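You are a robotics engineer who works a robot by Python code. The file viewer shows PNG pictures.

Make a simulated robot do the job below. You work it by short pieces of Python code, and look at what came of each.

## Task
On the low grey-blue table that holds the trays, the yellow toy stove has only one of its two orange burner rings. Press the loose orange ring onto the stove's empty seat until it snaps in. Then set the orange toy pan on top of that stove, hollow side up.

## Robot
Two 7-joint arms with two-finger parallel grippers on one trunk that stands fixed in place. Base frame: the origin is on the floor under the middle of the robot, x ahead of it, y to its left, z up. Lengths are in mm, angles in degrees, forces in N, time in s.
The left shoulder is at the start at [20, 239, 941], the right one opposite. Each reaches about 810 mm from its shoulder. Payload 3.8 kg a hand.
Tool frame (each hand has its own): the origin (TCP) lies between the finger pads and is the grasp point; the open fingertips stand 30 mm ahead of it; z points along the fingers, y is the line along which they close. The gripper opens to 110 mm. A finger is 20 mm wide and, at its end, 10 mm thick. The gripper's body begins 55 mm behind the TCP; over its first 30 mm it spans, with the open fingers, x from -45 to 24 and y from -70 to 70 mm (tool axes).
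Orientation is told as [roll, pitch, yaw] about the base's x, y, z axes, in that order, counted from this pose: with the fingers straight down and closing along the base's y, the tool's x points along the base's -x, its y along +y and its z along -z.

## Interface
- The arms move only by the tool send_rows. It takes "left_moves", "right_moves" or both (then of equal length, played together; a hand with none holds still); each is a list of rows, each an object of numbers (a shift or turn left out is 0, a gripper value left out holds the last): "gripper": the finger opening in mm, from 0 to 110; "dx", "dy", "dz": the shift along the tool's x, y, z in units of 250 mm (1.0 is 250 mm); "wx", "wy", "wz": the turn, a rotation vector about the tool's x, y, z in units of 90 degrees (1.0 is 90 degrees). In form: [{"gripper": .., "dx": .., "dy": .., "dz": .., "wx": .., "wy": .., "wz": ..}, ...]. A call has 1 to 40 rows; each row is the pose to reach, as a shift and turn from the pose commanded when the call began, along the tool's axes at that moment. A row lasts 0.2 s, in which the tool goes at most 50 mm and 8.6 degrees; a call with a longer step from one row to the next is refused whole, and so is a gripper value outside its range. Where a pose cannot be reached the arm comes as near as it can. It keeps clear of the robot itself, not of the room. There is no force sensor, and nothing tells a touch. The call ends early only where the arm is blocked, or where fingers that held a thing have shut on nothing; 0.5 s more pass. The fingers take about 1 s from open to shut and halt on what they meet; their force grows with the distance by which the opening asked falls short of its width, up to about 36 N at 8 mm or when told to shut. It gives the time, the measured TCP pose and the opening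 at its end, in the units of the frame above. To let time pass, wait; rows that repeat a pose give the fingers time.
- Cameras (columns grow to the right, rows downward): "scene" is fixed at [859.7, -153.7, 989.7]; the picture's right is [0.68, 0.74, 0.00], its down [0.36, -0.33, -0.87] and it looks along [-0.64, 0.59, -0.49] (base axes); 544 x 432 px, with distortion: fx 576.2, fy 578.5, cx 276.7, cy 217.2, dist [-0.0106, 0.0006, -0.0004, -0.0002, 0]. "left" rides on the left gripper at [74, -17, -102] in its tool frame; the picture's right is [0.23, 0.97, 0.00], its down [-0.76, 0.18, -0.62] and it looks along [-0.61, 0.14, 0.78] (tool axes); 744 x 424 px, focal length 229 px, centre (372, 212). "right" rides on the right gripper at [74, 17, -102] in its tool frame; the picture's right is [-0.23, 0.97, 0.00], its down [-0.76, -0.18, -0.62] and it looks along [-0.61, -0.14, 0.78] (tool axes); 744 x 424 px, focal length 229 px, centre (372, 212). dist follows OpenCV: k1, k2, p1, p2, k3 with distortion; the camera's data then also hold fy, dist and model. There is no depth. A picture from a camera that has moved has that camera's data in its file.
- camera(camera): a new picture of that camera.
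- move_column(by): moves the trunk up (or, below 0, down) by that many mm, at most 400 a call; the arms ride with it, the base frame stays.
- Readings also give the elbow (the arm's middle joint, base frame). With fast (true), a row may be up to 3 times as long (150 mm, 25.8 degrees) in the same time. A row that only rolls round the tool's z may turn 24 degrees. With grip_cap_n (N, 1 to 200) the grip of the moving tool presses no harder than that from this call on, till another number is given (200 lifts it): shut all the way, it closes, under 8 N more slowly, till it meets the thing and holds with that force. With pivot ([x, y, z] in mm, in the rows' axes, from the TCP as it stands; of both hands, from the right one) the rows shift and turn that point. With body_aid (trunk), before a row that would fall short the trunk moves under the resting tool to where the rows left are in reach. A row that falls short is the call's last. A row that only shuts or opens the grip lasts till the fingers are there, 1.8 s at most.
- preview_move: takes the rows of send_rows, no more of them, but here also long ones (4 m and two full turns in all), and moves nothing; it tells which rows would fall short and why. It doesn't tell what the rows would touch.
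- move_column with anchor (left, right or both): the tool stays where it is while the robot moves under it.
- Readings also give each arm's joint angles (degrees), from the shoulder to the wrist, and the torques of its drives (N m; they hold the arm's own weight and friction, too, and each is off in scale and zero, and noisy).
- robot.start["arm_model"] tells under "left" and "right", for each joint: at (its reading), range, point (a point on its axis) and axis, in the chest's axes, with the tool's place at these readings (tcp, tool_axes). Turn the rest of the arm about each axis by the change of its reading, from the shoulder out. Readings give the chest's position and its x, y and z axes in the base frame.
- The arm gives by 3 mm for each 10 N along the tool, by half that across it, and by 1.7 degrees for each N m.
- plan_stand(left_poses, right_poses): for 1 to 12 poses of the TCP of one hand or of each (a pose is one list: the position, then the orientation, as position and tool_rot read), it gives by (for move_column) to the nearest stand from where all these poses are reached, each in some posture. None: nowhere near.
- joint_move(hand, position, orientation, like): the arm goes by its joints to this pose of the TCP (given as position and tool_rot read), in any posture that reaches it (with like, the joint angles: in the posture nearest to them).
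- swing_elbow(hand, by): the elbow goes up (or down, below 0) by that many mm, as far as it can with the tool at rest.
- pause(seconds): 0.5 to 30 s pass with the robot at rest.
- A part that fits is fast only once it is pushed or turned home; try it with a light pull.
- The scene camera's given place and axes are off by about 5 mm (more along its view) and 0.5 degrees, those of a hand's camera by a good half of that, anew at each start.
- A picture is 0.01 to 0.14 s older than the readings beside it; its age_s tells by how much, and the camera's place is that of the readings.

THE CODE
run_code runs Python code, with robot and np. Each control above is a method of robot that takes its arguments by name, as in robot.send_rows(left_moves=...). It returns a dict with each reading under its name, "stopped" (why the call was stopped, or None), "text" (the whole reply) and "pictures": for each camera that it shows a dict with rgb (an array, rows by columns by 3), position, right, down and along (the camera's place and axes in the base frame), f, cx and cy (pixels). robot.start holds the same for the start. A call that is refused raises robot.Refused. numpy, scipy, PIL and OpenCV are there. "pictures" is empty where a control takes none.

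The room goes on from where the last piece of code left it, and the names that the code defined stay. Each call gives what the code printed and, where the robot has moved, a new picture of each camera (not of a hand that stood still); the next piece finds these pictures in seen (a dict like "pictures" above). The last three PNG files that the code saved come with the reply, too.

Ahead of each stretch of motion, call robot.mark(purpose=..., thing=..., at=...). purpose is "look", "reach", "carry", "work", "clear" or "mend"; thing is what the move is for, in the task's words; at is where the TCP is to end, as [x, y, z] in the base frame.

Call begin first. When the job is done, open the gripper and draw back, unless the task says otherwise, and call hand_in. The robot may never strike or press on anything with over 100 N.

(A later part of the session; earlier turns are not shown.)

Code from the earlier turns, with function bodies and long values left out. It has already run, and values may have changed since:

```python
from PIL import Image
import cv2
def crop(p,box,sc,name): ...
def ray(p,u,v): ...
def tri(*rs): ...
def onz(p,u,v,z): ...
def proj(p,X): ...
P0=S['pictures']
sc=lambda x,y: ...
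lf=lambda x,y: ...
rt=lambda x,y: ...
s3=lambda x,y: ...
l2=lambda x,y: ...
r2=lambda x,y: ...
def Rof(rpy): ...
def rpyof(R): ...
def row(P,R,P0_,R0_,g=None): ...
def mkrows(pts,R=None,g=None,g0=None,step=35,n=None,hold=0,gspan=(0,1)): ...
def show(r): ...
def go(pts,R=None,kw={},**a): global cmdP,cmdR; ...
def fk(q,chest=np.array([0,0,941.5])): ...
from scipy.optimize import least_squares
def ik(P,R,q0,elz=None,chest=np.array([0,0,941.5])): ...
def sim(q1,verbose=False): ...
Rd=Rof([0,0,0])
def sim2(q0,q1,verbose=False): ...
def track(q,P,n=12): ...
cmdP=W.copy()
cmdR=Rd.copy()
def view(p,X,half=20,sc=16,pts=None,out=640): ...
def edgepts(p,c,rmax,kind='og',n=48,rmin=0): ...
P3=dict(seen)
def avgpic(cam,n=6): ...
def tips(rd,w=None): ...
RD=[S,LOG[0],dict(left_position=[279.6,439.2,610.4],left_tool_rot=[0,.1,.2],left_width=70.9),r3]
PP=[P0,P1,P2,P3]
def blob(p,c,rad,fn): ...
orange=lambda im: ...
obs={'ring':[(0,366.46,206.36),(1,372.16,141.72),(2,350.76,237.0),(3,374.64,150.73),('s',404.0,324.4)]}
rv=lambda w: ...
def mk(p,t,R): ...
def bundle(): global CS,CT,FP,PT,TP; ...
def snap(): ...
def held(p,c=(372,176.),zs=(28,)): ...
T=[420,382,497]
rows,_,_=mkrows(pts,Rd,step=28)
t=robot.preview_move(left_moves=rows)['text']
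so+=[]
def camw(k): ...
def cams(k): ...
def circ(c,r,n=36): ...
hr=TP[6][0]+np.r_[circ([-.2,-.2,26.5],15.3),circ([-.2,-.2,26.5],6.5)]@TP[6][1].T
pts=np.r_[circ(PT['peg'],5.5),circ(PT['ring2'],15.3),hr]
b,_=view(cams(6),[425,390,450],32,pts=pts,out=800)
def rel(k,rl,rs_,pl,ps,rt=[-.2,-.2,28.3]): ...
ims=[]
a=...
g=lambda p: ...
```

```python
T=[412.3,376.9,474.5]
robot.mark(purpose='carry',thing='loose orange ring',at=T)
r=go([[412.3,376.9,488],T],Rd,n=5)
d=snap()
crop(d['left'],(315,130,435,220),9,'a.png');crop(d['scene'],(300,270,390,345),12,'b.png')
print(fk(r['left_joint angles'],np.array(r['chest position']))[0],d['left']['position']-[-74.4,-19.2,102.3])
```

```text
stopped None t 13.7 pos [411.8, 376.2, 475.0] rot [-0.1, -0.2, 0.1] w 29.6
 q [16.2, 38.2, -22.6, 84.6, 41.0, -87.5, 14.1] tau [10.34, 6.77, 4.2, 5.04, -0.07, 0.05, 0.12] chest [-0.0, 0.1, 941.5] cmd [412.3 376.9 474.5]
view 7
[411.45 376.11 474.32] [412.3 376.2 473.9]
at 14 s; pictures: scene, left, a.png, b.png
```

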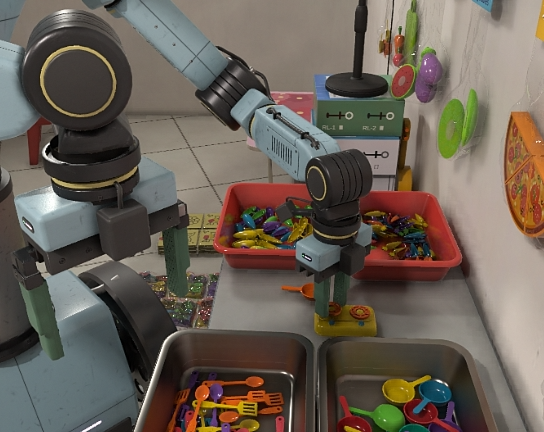

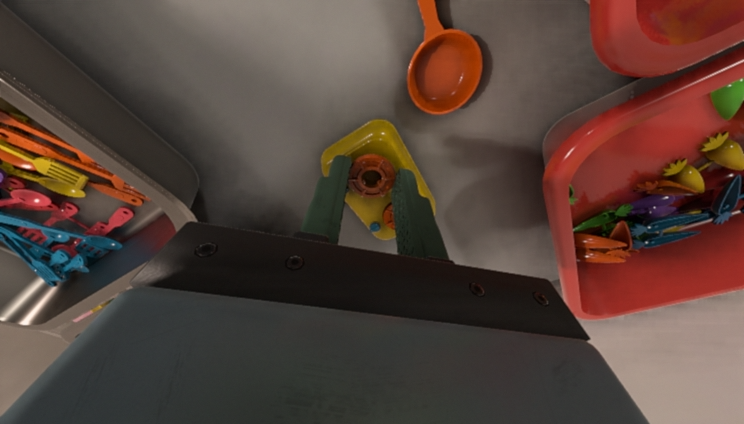

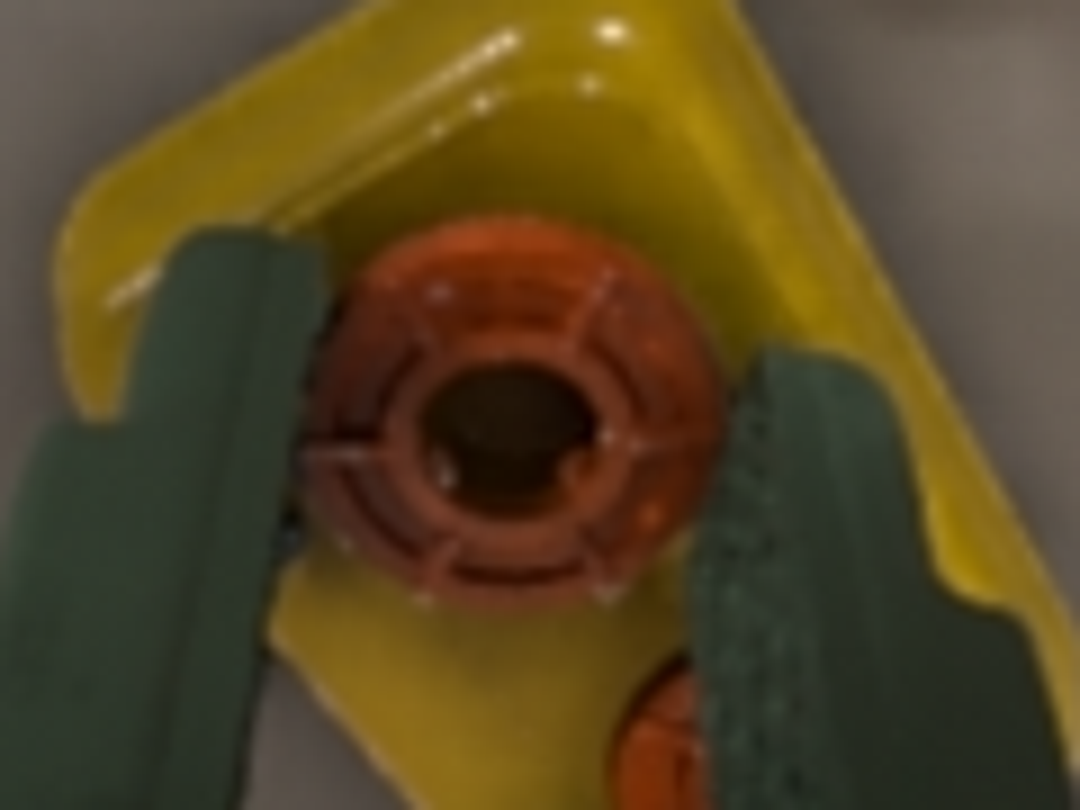

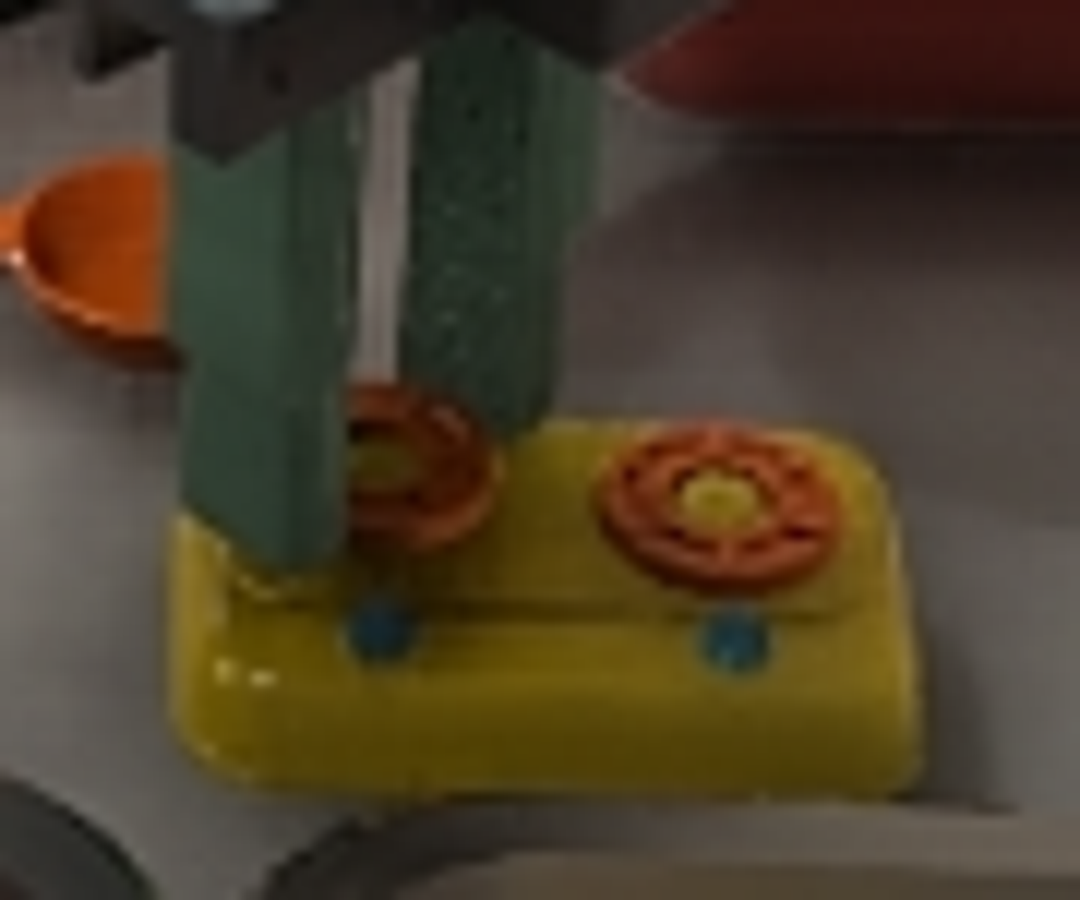

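```python
def favg(cam,n=12):return np.mean([robot.camera(camera=cam)['pictures'][cam]['rgb'] for i in range(n)],axis=0)
def fcrop(F,box,sc,gain=1):
    x0,y0,x1,y1=box
    return np.clip(cv2.resize(F[y0:y1,x0:x1].astype(np.float32),None,fx=sc,fy=sc,interpolation=cv2.INTER_CUBIC)*gain,0,255).astype(np.uint8)
F7=favg('left');G7=favg('scene')
Image.fromarray(np.hstack([fcrop(F7,(352,156,392,196),20,4),fcrop(F7,(355,207,395,247),20,1.5)])).save('a.png')
Image.fromarray(np.vstack([fcrop(G7,(315,296,375,326),20,2),fcrop(P3['scene']['rgb'],(315,296,375,326),20,1.3)])).save('b.png')
```

```text
at 14 s; pictures: a.png, b.png
```

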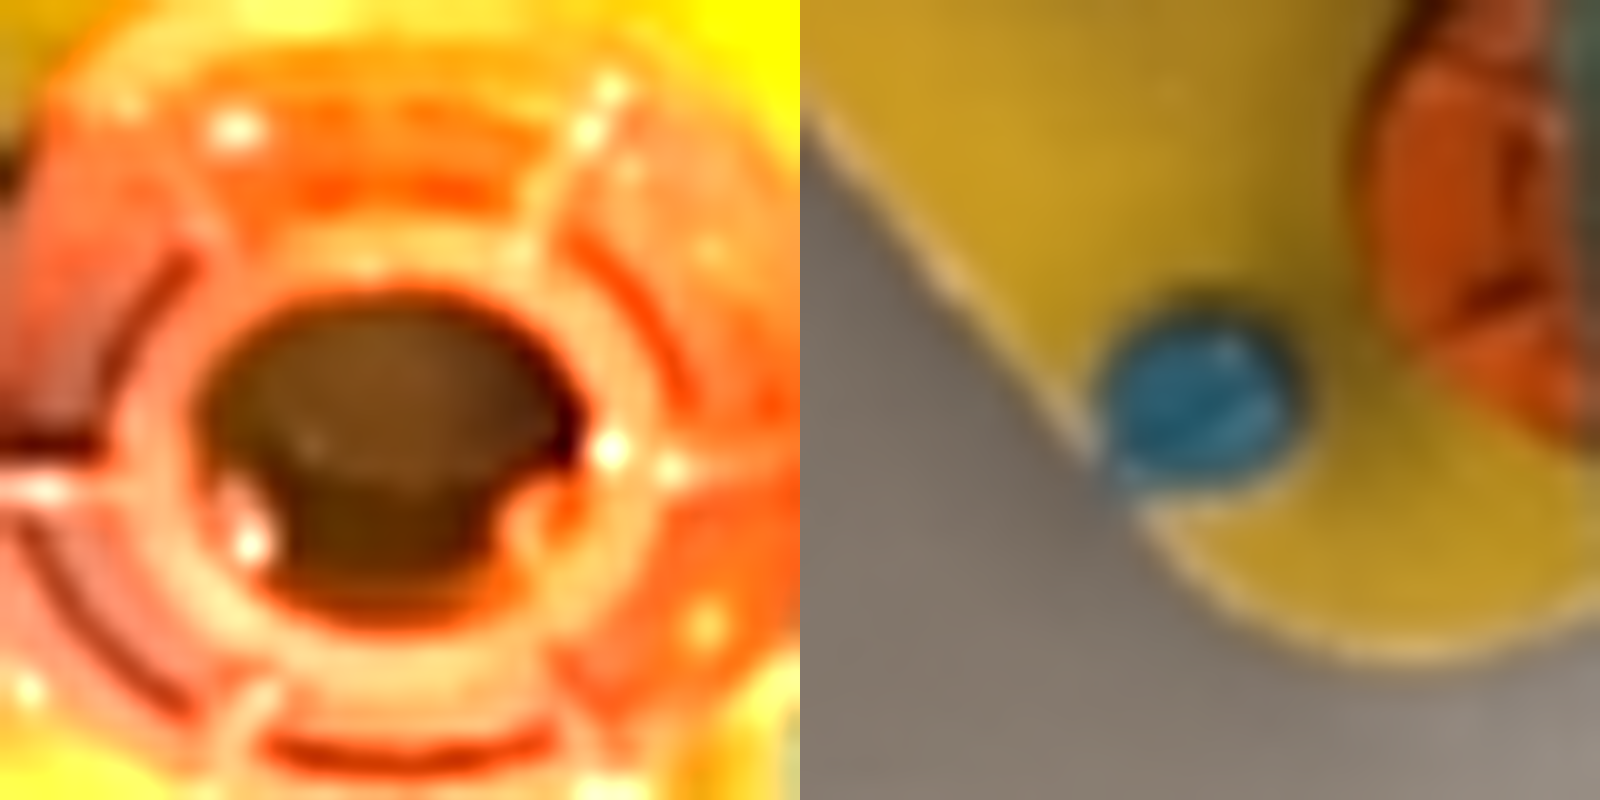

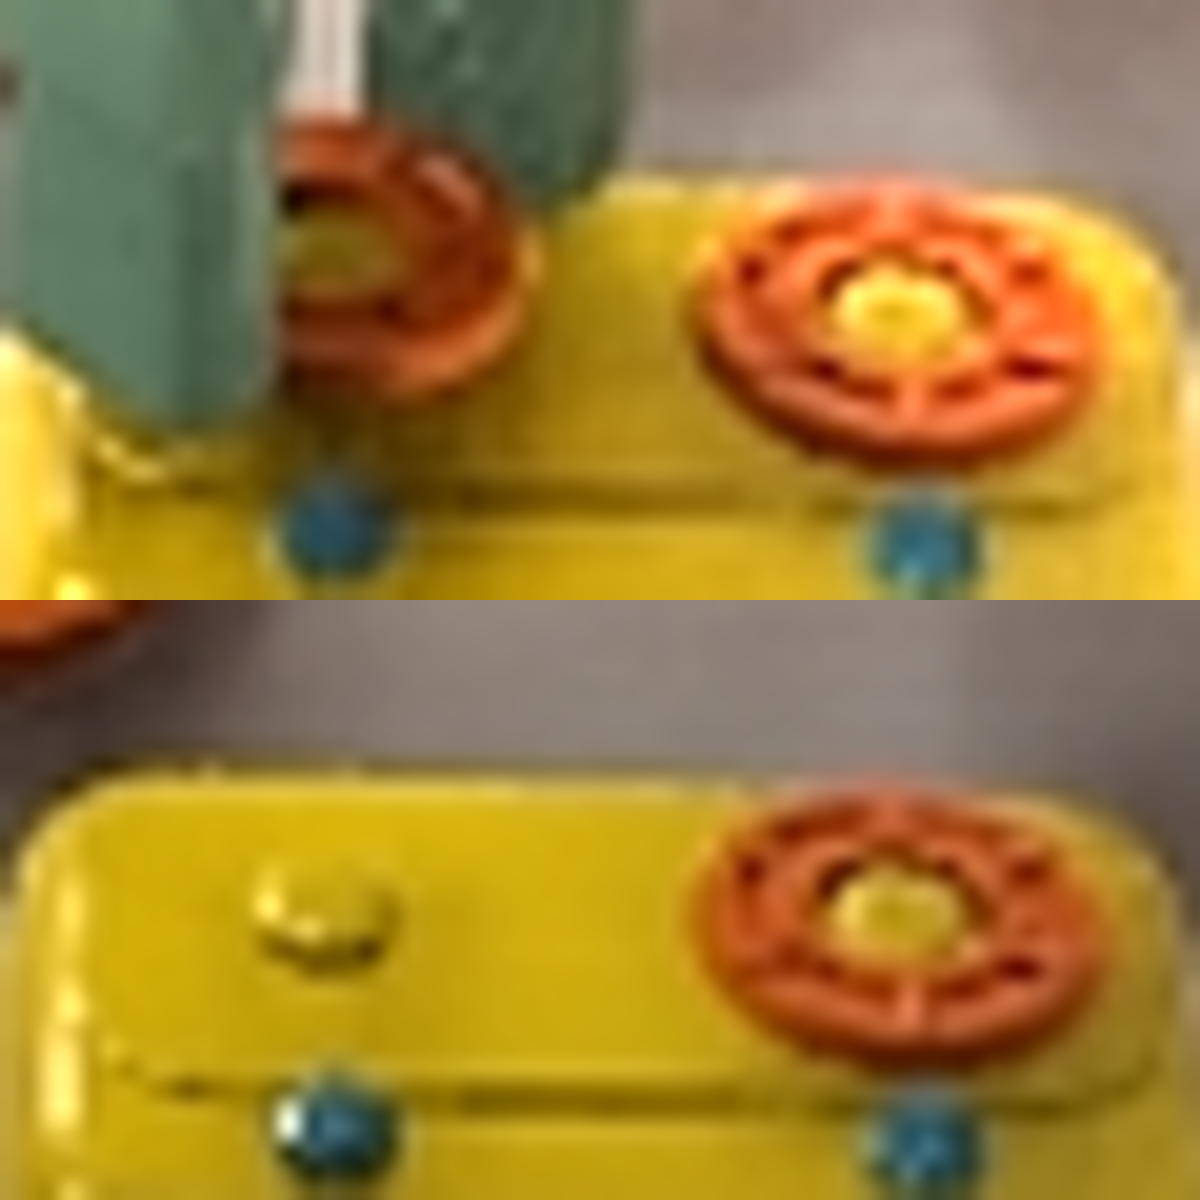

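```python
T=[411.9,376.9,464.5]
robot.mark(purpose='work',thing='press the orange ring onto the stove\'s empty seat',at=T)
r=go([[411.8,376.9,472],T],Rd,n=7)
d=snap()
def report(prevG=None):
    global F,G
    F=favg('left',6);G=favg('scene',8)
    print(fk(r['left_joint angles'],np.array(r['chest position']))[0],d['left']['position']-[-74.4,-19.2,102.3])
    Image.fromarray(fcrop(F,(305,110,445,250),8,1.4)).save('a.png')
    Image.fromarray(np.vstack([fcrop(G,(315,296,375,326),20,2),fcrop(prevG,(315,296,375,326),20,2)])).save('b.png')
report(G7)
```

```text
stopped None t 15.2 pos [412.9, 377.1, 466.8] rot [-0.2, -0.2, 0.1] w 29.6
 q [16.3, 37.7, -22.8, 83.1, 40.7, -86.4, 13.5] tau [9.14, 6.17, 2.99, 3.54, -0.09, 0.29, 0.13] chest [-0.4, -0.2, 941.6] cmd [411.9 376.9 464.5]
view 8
[411.89 376.6  467.37] [412.5 376.6 467.5]
at 15 s; pictures: scene, left, a.png, b.png
```

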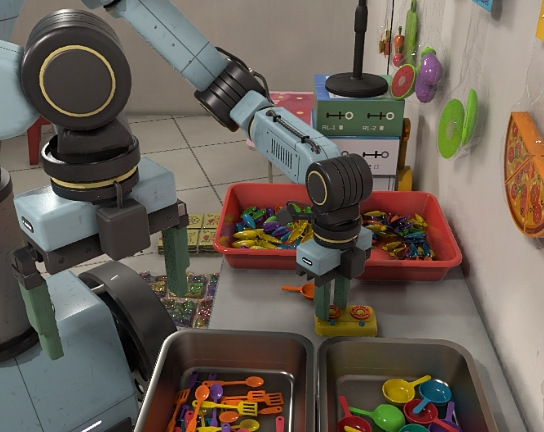

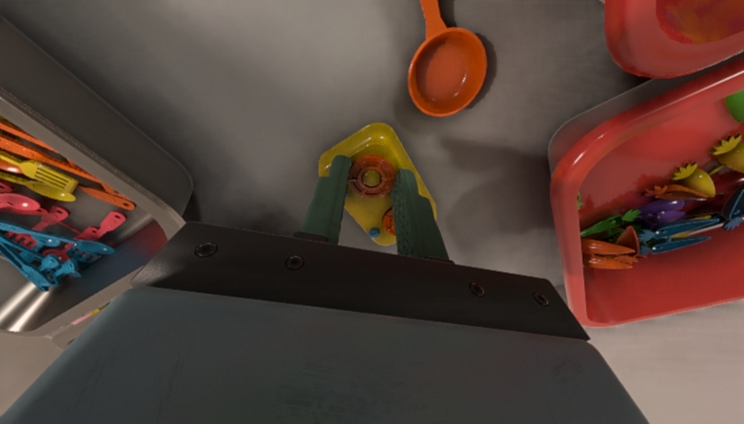

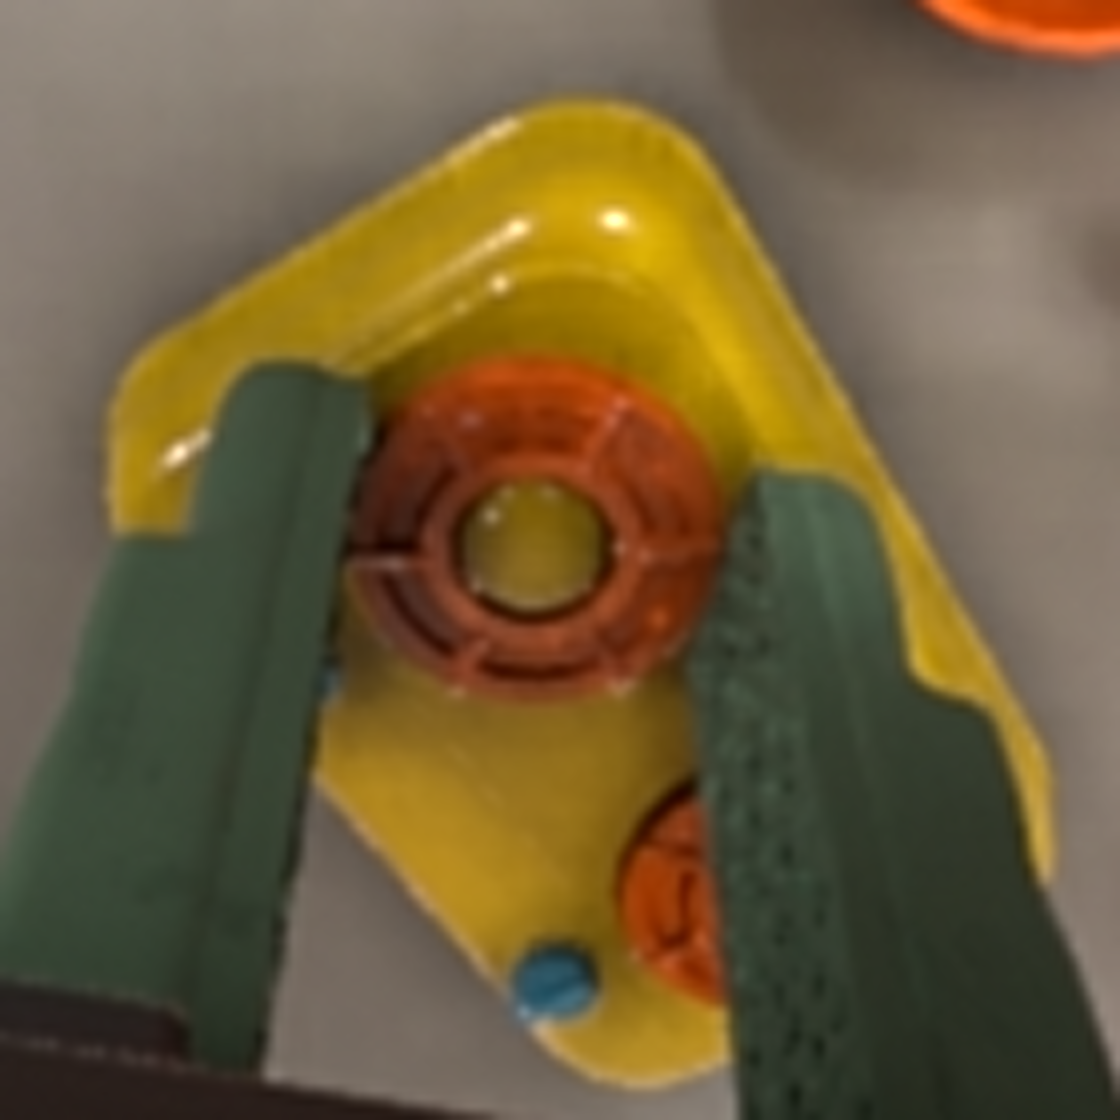

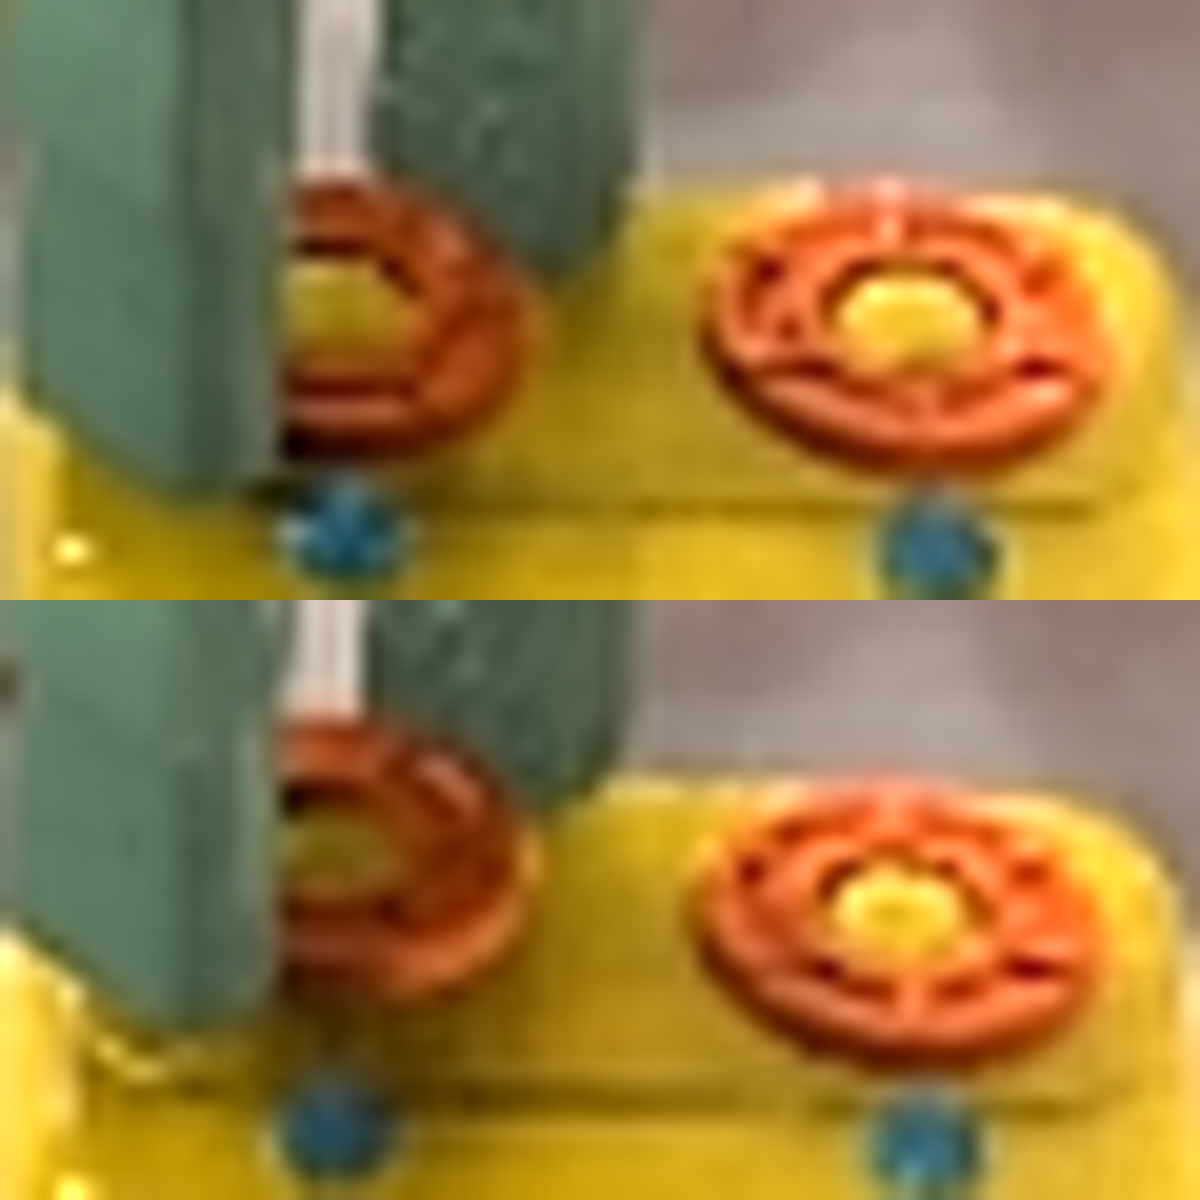

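```python
F8,G8=F,G
robot.mark(purpose='work',thing='press the orange ring home and check it with a light pull',at=[411.9,376.9,470.8])
zs=[463,461.5,461,463,466,468.5,470,470.8]
r=robot.send_rows(left_moves=[row([411.9,376.9,z],Rd,cmdP,cmdR) for z in zs]);cmdP=np.array([411.9,376.9,zs[-1]]);show(r)
d=snap();report(G8)
Image.fromarray(np.vstack([fcrop(G,(305,296,385,342),14,2),fcrop(G8,(305,296,385,342),14,2)])).save('b.png')
```

```text
stopped None t 17.0 pos [412.3, 376.7, 470.1] rot [-0.1, -0.2, 0.1] w 29.6
 q [16.2, 37.9, -22.7, 83.8, 40.8, -86.9, 13.8] tau [11.14, 7.31, 4.23, 4.48, 0.09, -0.12, 0.03] chest [-0.0, 0.1, 941.5] cmd [411.9 376.9 470.8]
view 9
[411.6  376.35 470.14] [413.3 376.  470.7]
at 17 s; pictures: scene, a.png, b.png
```

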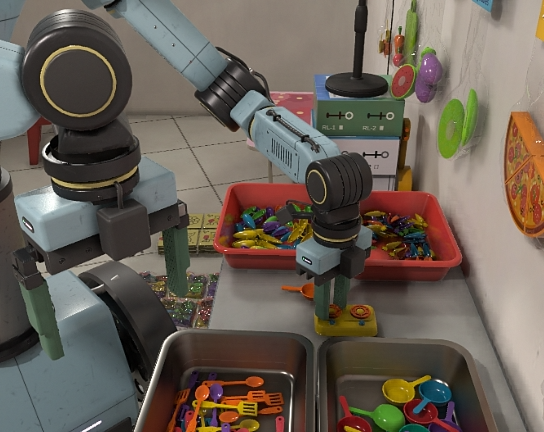

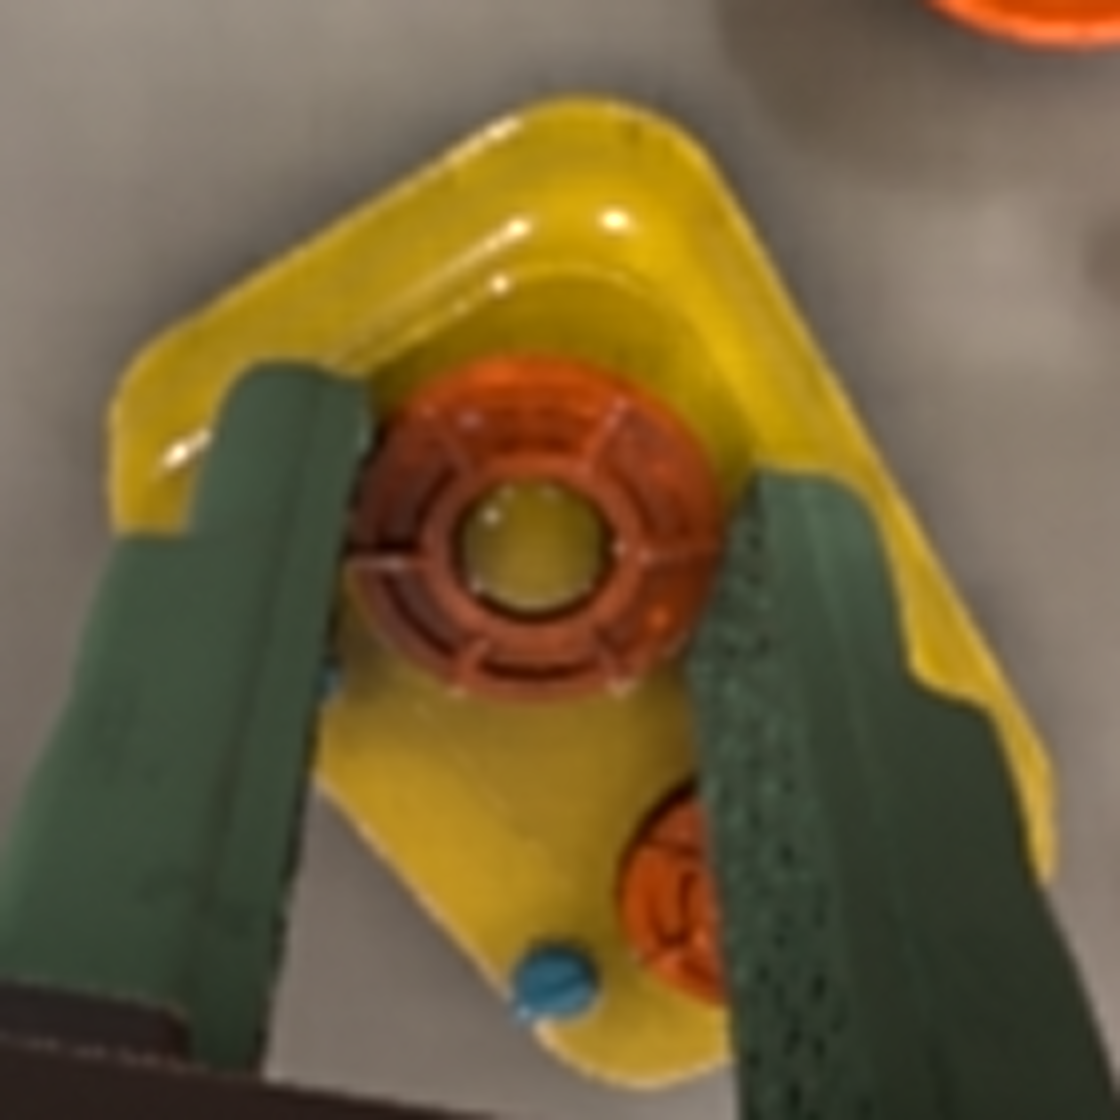

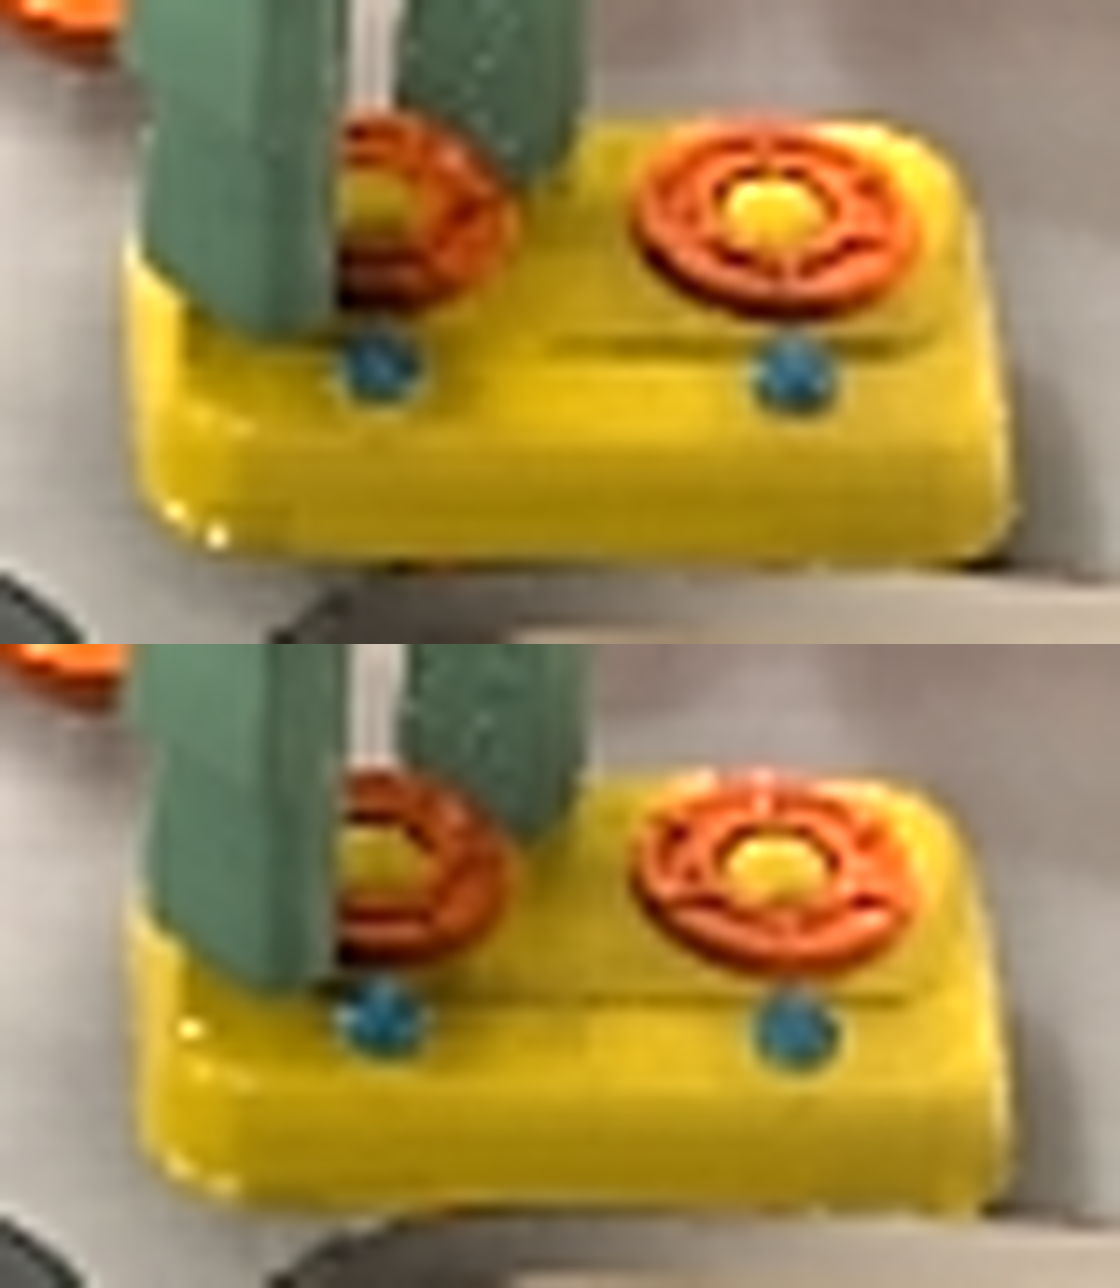

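```python
obs['knob2']+=[(7,355+402/20,207+405/20)]
obs['peg']+=[(7,371.75,173.3)]
so+=[(6,-1,1,312+455/12,269+327/12)]
bundle()
ed={}
for k,c,rm in ((6,(433.5,50),50),(7,(444,71),52),(8,(447,72),54),(0,(355.7,137.7),16)):
    p=PP[k]['left'];e=edgepts(p,np.array(c),rm,n=60);cw=camw(k)
    w=np.array([onz(cw,u,v,431) for u,v in e])[:,:2]-[349,402]
    ang=np.degrees(np.arctan2(w[:,1],w[:,0]))%360
    ed[k]=e[abs(ang-218)>35]
def f(x):
    e=[]
    for k in ed:
        cw=camw(k);e+=[(np.linalg.norm(onz(cw,u,v,x[2])[:2]-x[:2])-x[3])*(1 if k else .5) for u,v in ed[k]]
    return np.r_[e,(proj(CS,x[:3])[0]-[270+303/7,260+213/7])*8]
s=least_squares(f,[349,402,431,19],loss='soft_l1',f_scale=.5);pan=s.x;print('pan',pan)
tip,er=tri(ray(camw(0),290+354/7,95+98/7),ray(CS,270+82/7,260+192/7));print(tip,er,np.degrees(np.arctan2(*(pan[:2]-tip[:2])[::-1])))
pts=np.r_[circ(pan[:3],pan[3]),circ([*pan[:2],420],10.5),[tip]]
ims=[view(camw(7),pan[:3],70,pts=pts,out=600)[0],view(cams(3),pan[:3]-[10,10,0],28,pts=pts,out=600)[0],view(camw(2),pan[:3]-[10,10,0],32,pts=pts,out=600)[0]]
Image.fromarray(np.hstack(ims)).save('a.png')
```

```text
rms 0.6378039207491927 max 2.9601311274438302 
 [-1.28 -0.2   1.44 -0.   -0.1  -0.02 10.26 -0.65  4.9   0.08 -0.1   0.24
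 -0.31  1.65] 
 [[-0.32 -0.51 -0.1  -0.06  0.04 -0.01]
 [ 0.41  0.53 -0.01  0.1  -0.07  0.11]
 [ 0.79  0.59  0.1  -0.    0.    0.  ]
 [-0.3  -0.12 -0.12 -0.01  0.01 -0.03]
 [ 0.01 -0.51  0.79 -0.01 -0.02 -0.03]
 [ 0.   -0.    0.    0.   -0.   -0.  ]
 [ 0.15 -0.17 -0.18 -0.03  0.01  0.  ]
 [-0.68  0.29 -0.17  0.02  0.02 -0.01]
 [-0.    0.   -0.   -0.   -0.    0.  ]
 [ 0.   -0.    0.    0.    0.   -0.  ]]
ring [494.7  452.42 421.88] [0.51 0.45 0.81]
ring2 [443.6  408.11 438.92] [0.44 0.37 0.85]
knob2 [460.91 390.5  437.78] [0.46 0.36 0.67]
knob1 [430.15 359.57 437.52] [0.54 0.49 0.82]
peg [412.25 376.43 439.09] [0.5  0.38 0.79]
pan [349.91 401.97 431.21  19.99]
[308.97 370.29 430.61] [0.3, 0.3] 37.72851266437037
at 17 s; pictures: a.png
```

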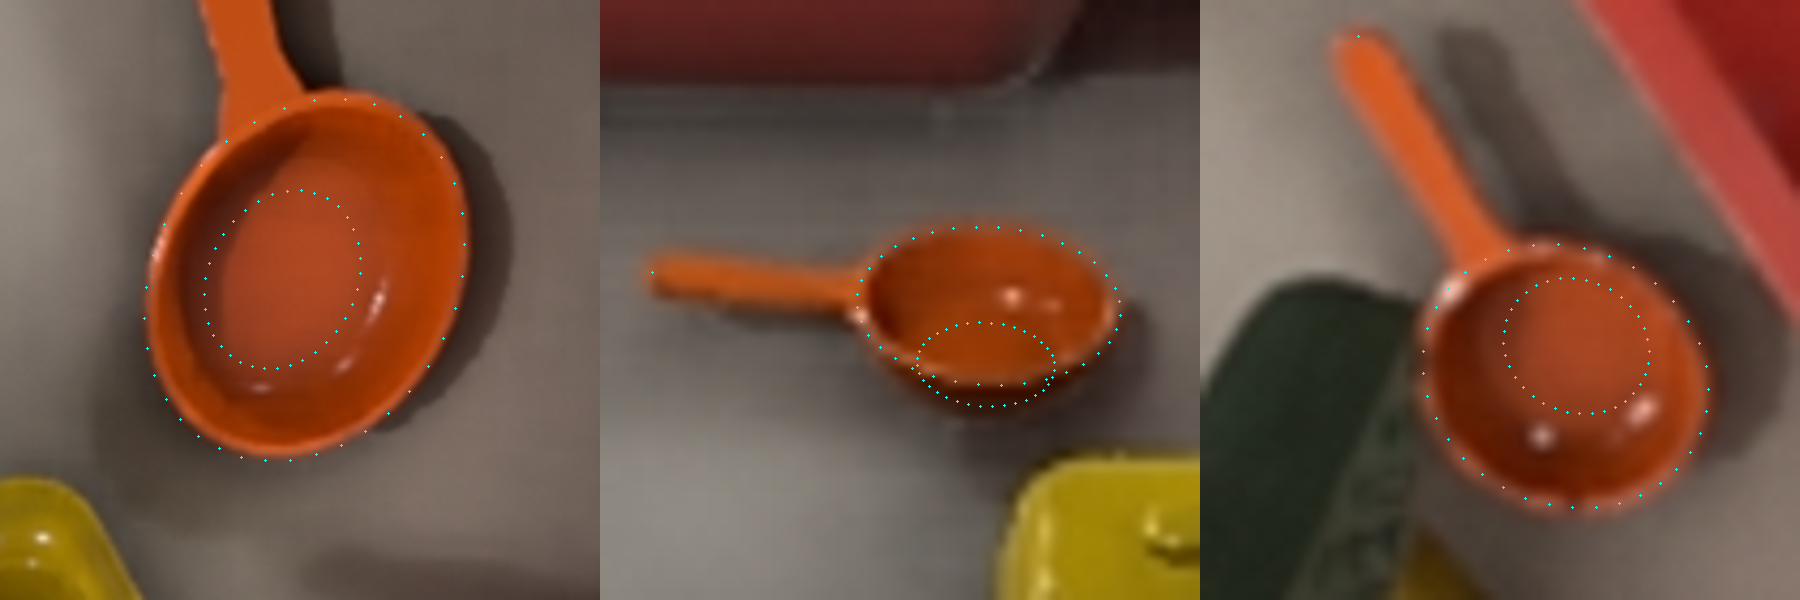

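```python
def ortho(cw,z,x0=290,x1=480,y0=320,y1=480,sc=5):
    yy,xx=np.mgrid[y1:y0:-1/sc,x0:x1:1/sc]
    uv=proj(cw,np.c_[xx.ravel(),yy.ravel(),np.full(xx.size,z)]).reshape(*xx.shape,2).astype(np.float32)-.5
    return cv2.remap(cw['rgb'],uv[...,0],uv[...,1],cv2.INTER_CUBIC),(lambda P:np.c_[(P[:,0]-x0)*sc,(y1-P[:,1])*sc].astype(np.int32))
o,m=ortho(camw(6),421)
for yaw,col in ((38,(0,255,255)),(15,(0,255,0))):
    for s_ in(-1,1):
        P=pan[:3]+np.array([[-10,s_*26,0],[10,s_*26,0],[10,s_*36,0],[-10,s_*36,0]])@Rof([0,0,yaw]).T
        cv2.polylines(o,[m(P)],True,col,1)
cv2.polylines(o,[m(circ(pan[:3],20)),m(np.array([pan[:3],tip]))],True,(255,255,255),1)
Image.fromarray(o).save('a.png')
```

```text
at 17 s; pictures: a.png
```

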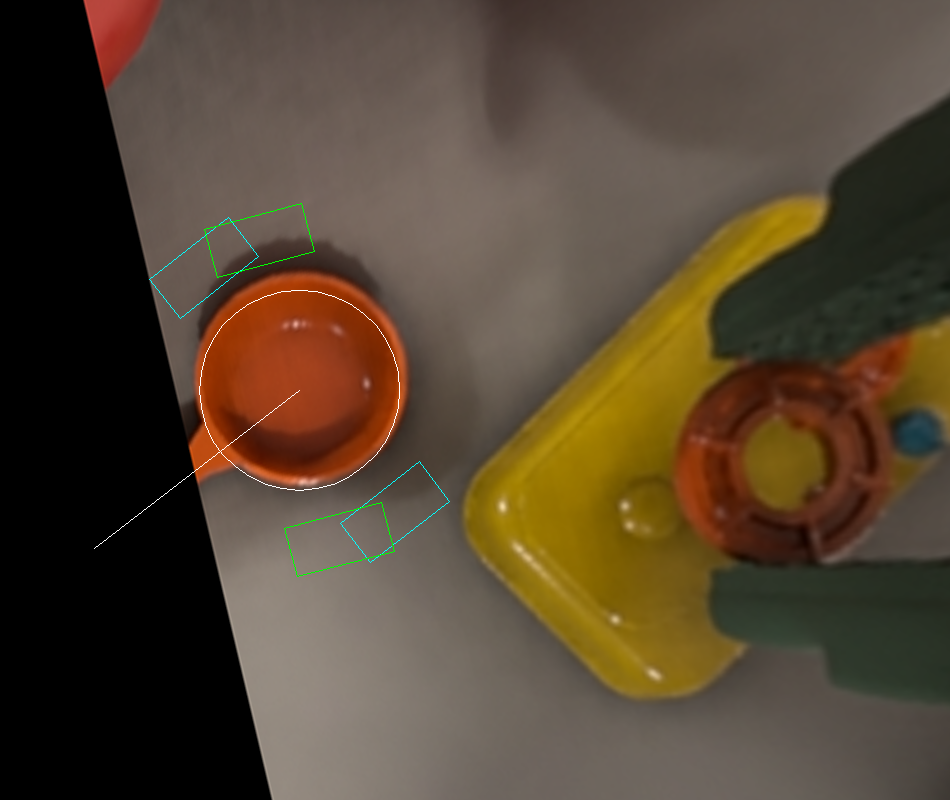

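```python
robot.mark(purpose='clear',thing='orange ring on the stove',at=[411.9,376.9,468])
r=robot.send_rows(left_moves=[row([411.9,376.9,469],Rd,cmdP,cmdR),row([411.9,376.9,468],Rd,cmdP,cmdR),row([411.9,376.9,468],Rd,cmdP,cmdR,36)]);cmdP=np.array([411.9,376.9,468.]);show(r)
Rp=Rof([0,0,18]);T=[350,402.2,455.5]
pts=[[412,377,520],[348,403,520],[350,402.2,485],T]
a=dict(g=52,g0=36,gspan=(.2,.55),step=22)
rows,_,_=mkrows(pts,Rp,**a)
print(np.array([cmdP+cmdR@[x['dx'],x['dy'],x['dz']]*250 for x in rows]).round(0).tolist())
t=robot.preview_move(left_moves=rows)['text'];print(t)
if 'every' in t and r['left_width']>34:
    robot.mark(purpose='reach',thing='orange toy pan',at=T)
    r=go(pts,Rp,**a);d=snap()
    crop(d['left'],(290,100,450,250),7,'a.png');crop(d['scene'],(270,260,390,345),10,'b.png')
```

```text
stopped None t 17.9 pos [411.6, 377.2, 468.0] rot [-0.1, -0.2, 0.1] w 35.4
 q [16.2, 37.8, -22.8, 83.2, 40.7, -86.5, 13.6] tau [10.56, 6.41, 4.14, 4.61, 0.01, -0.01, 0.08] chest [-0.0, 0.1, 941.5] cmd [411.9 376.9 468. ]
[[412.0, 377.0, 472.0], [409.0, 378.0, 484.0], [401.0, 381.0, 497.0], [384.0, 388.0, 506.0], [366.0, 396.0, 502.0], [354.0, 401.0, 488.0], [350.0, 402.0, 471.0], [350.0, 402.0, 460.0], [350.0, 402.0, 456.0]]
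every row is in reach
stopped None t 20.2 pos [350.0, 402.1, 455.3] rot [-0.2, 0.0, 18.0] w 51.9
 q [2.1, 40.9, -13.8, 92.2, 40.5, -84.7, 29.9] tau [8.16, 8.43, 4.31, 4.4, 0.04, -0.12, 0.07] chest [-0.0, 0.1, 941.5] cmd [350.  402.2 455.5]
view 10
at 20 s; pictures: scene, left, a.png, b.png
```

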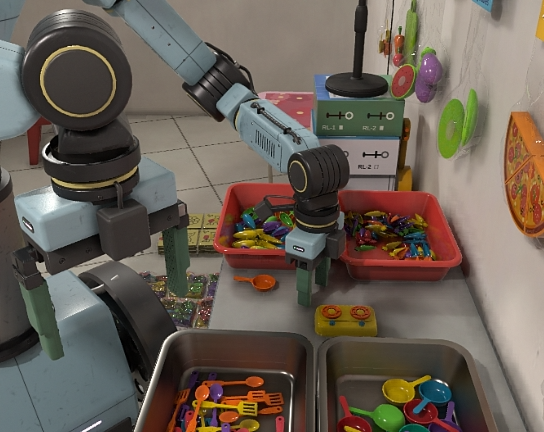

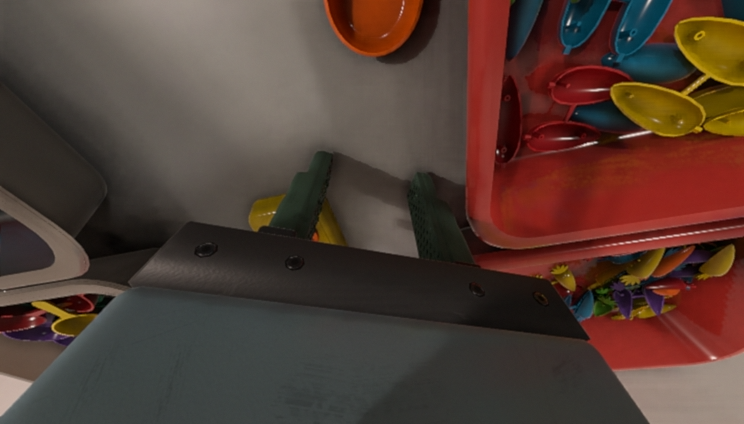

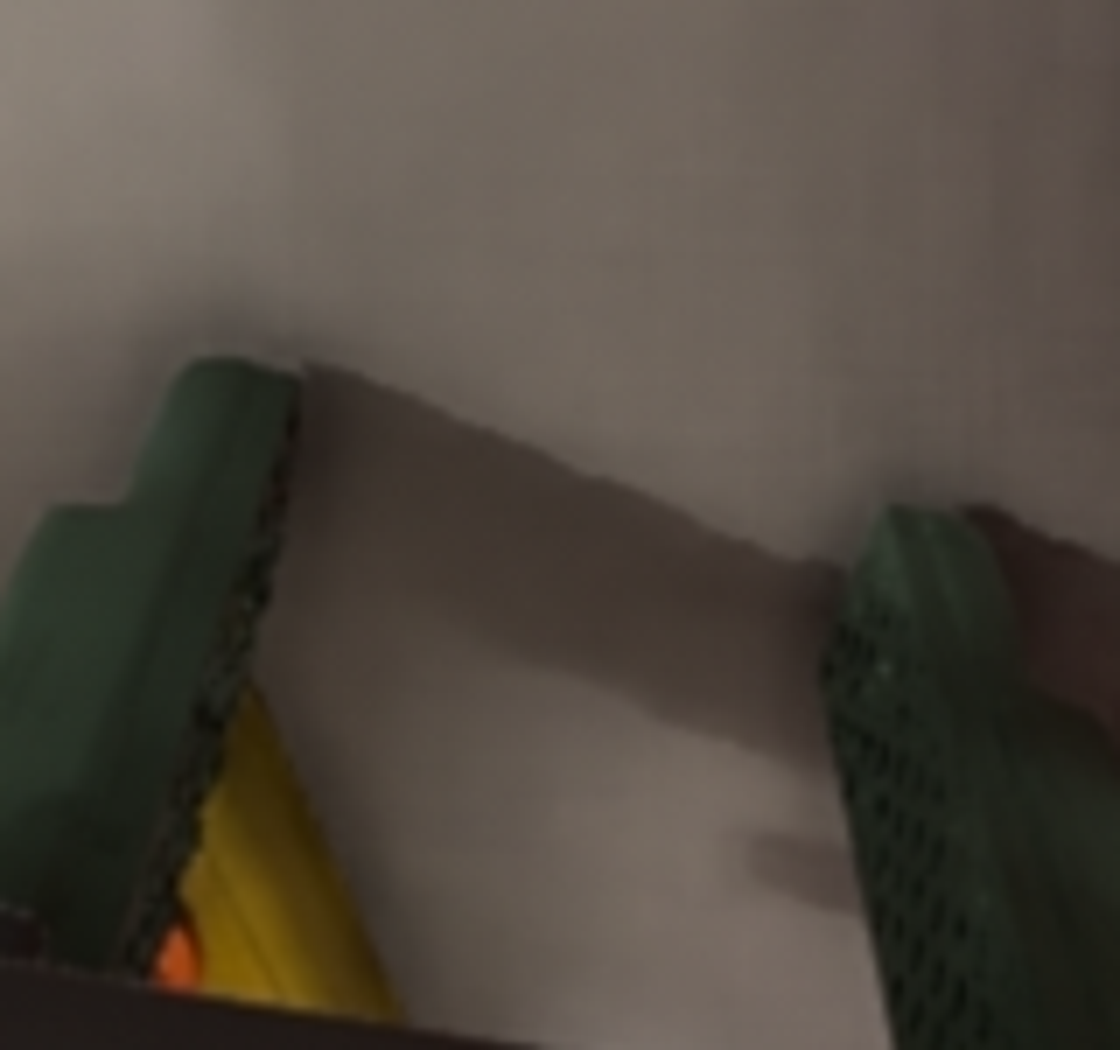

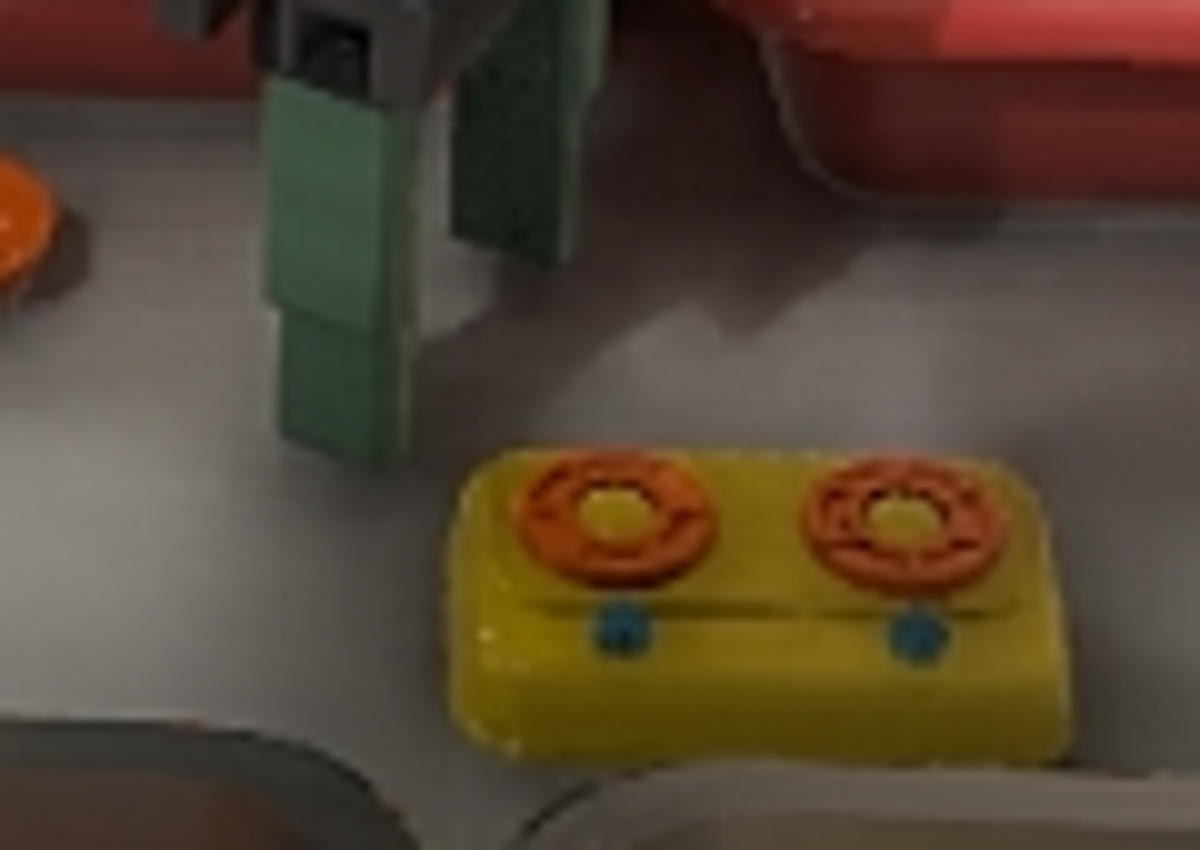

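```python
print(r['text'])
bundle()
G=favg('scene',8);F=favg('left',4)
Image.fromarray(np.vstack([fcrop(G,(200,230,400,345),6,1.3),fcrop(P0['scene']['rgb'],(200,230,400,345),6,1.2)])).save('a.png')
Image.fromarray(fcrop(G,(225,262,285,302),18,1.3)).save('b.png')
p=PP[10]['left'];cw=camw(10)
e=edgepts(p,np.array([373,12.]),62,n=72);e=e[e[:,1]>4]
for z in (430,431.2,433):
    w=np.array([onz(cw,u,v,z) for u,v in e])[:,:2]
    s=least_squares(lambda x:np.linalg.norm(w-x[:2],axis=1)-x[2],[280,360,20]);print(z,s.x,abs(s.fun).max(),proj(CS,[*s.x[:2],z]))
Image.fromarray(fcrop(F,(300,0,520,120),5,1.3)).save('c.png')
```

```text
time_s: 20.2
left_position: [350.0, 402.1, 455.3]
left_tool_rot: [-0.2, 0.0, 18.0]
left_width: 51.9
left_joint angles: [2.1, 40.9, -13.8, 92.2, 40.5, -84.7, 29.9]
left_joint torques: [8.16, 8.43, 4.31, 4.4, 0.04, -0.12, 0.07]
left_elbow: [59.1, 445.3, 695.8]
right_position: [487.3, 10.0, 703.3]
right_tool_rot: [0.0, 0.0, 0.0]
right_width: 110.1
right_joint angles: [76.8, 6.8, -78.9, 74.0, -105.3, 95.3, -114.8]
right_joint torques: [17.07, -1.29, 7.01, 2.91, -0.05, -0.03, 0.05]
right_elbow: [336.3, -245.7, 874.0]
left joints allow a turn about the tool's z of: [220.0, -210.0]
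trunk travel left (down, up): [-38.0, 532.0]
chest position: [-0.0, 0.1, 941.5]
chest axes: [[1.0, 0.0, 0.0], [0.0, 1.0, 0.0], [0.0, 0.0, 1.0]]
rms 0.6261715955263647 max 2.9601436421996397 
 [-1.28 -0.2   1.44 -0.   -0.1  -0.02 10.26 -0.65  4.9   0.08 -0.1   0.24
 -0.31  1.65] 
 [[-0.32 -0.51 -0.1  -0.06  0.04 -0.01]
 [ 0.41  0.53 -0.01  0.1  -0.07  0.11]
 [ 0.79  0.59  0.1  -0.    0.    0.  ]
 [-0.3  -0.12 -0.12 -0.01  0.01 -0.03]
 [ 0.01 -0.51  0.79 -0.01 -0.02 -0.03]
 [ 0.    0.    0.   -0.    0.   -0.  ]
 [ 0.15 -0.17 -0.18 -0.03  0.01  0.  ]
 [-0.68  0.29 -0.17  0.02  0.02 -0.01]
 [-0.    0.   -0.   -0.    0.    0.  ]
 [-0.    0.   -0.   -0.    0.    0.  ]
 [-0.    0.   -0.    0.    0.    0.  ]]
ring [494.7  452.42 421.88] [0.51 0.45 0.81]
ring2 [443.6  408.11 438.92] [0.44 0.37 0.85]
knob2 [460.91 390.5  437.78] [0.46 0.36 0.67]
knob1 [430.15 359.57 437.52] [0.54 0.49 0.82]
peg [412.25 376.43 439.09] [0.5  0.38 0.79]
430 [277.44 358.39  19.94] 0.2008305010041198 [[263.8 282.2]]
431.2 [277.52 358.44  19.75] 0.1989165683656431 [[263.85 281.62]]
433 [277.64 358.51  19.47] 0.19604566930666678 [[263.92 280.74]]
at 20 s; pictures: a.png, b.png, c.png
```

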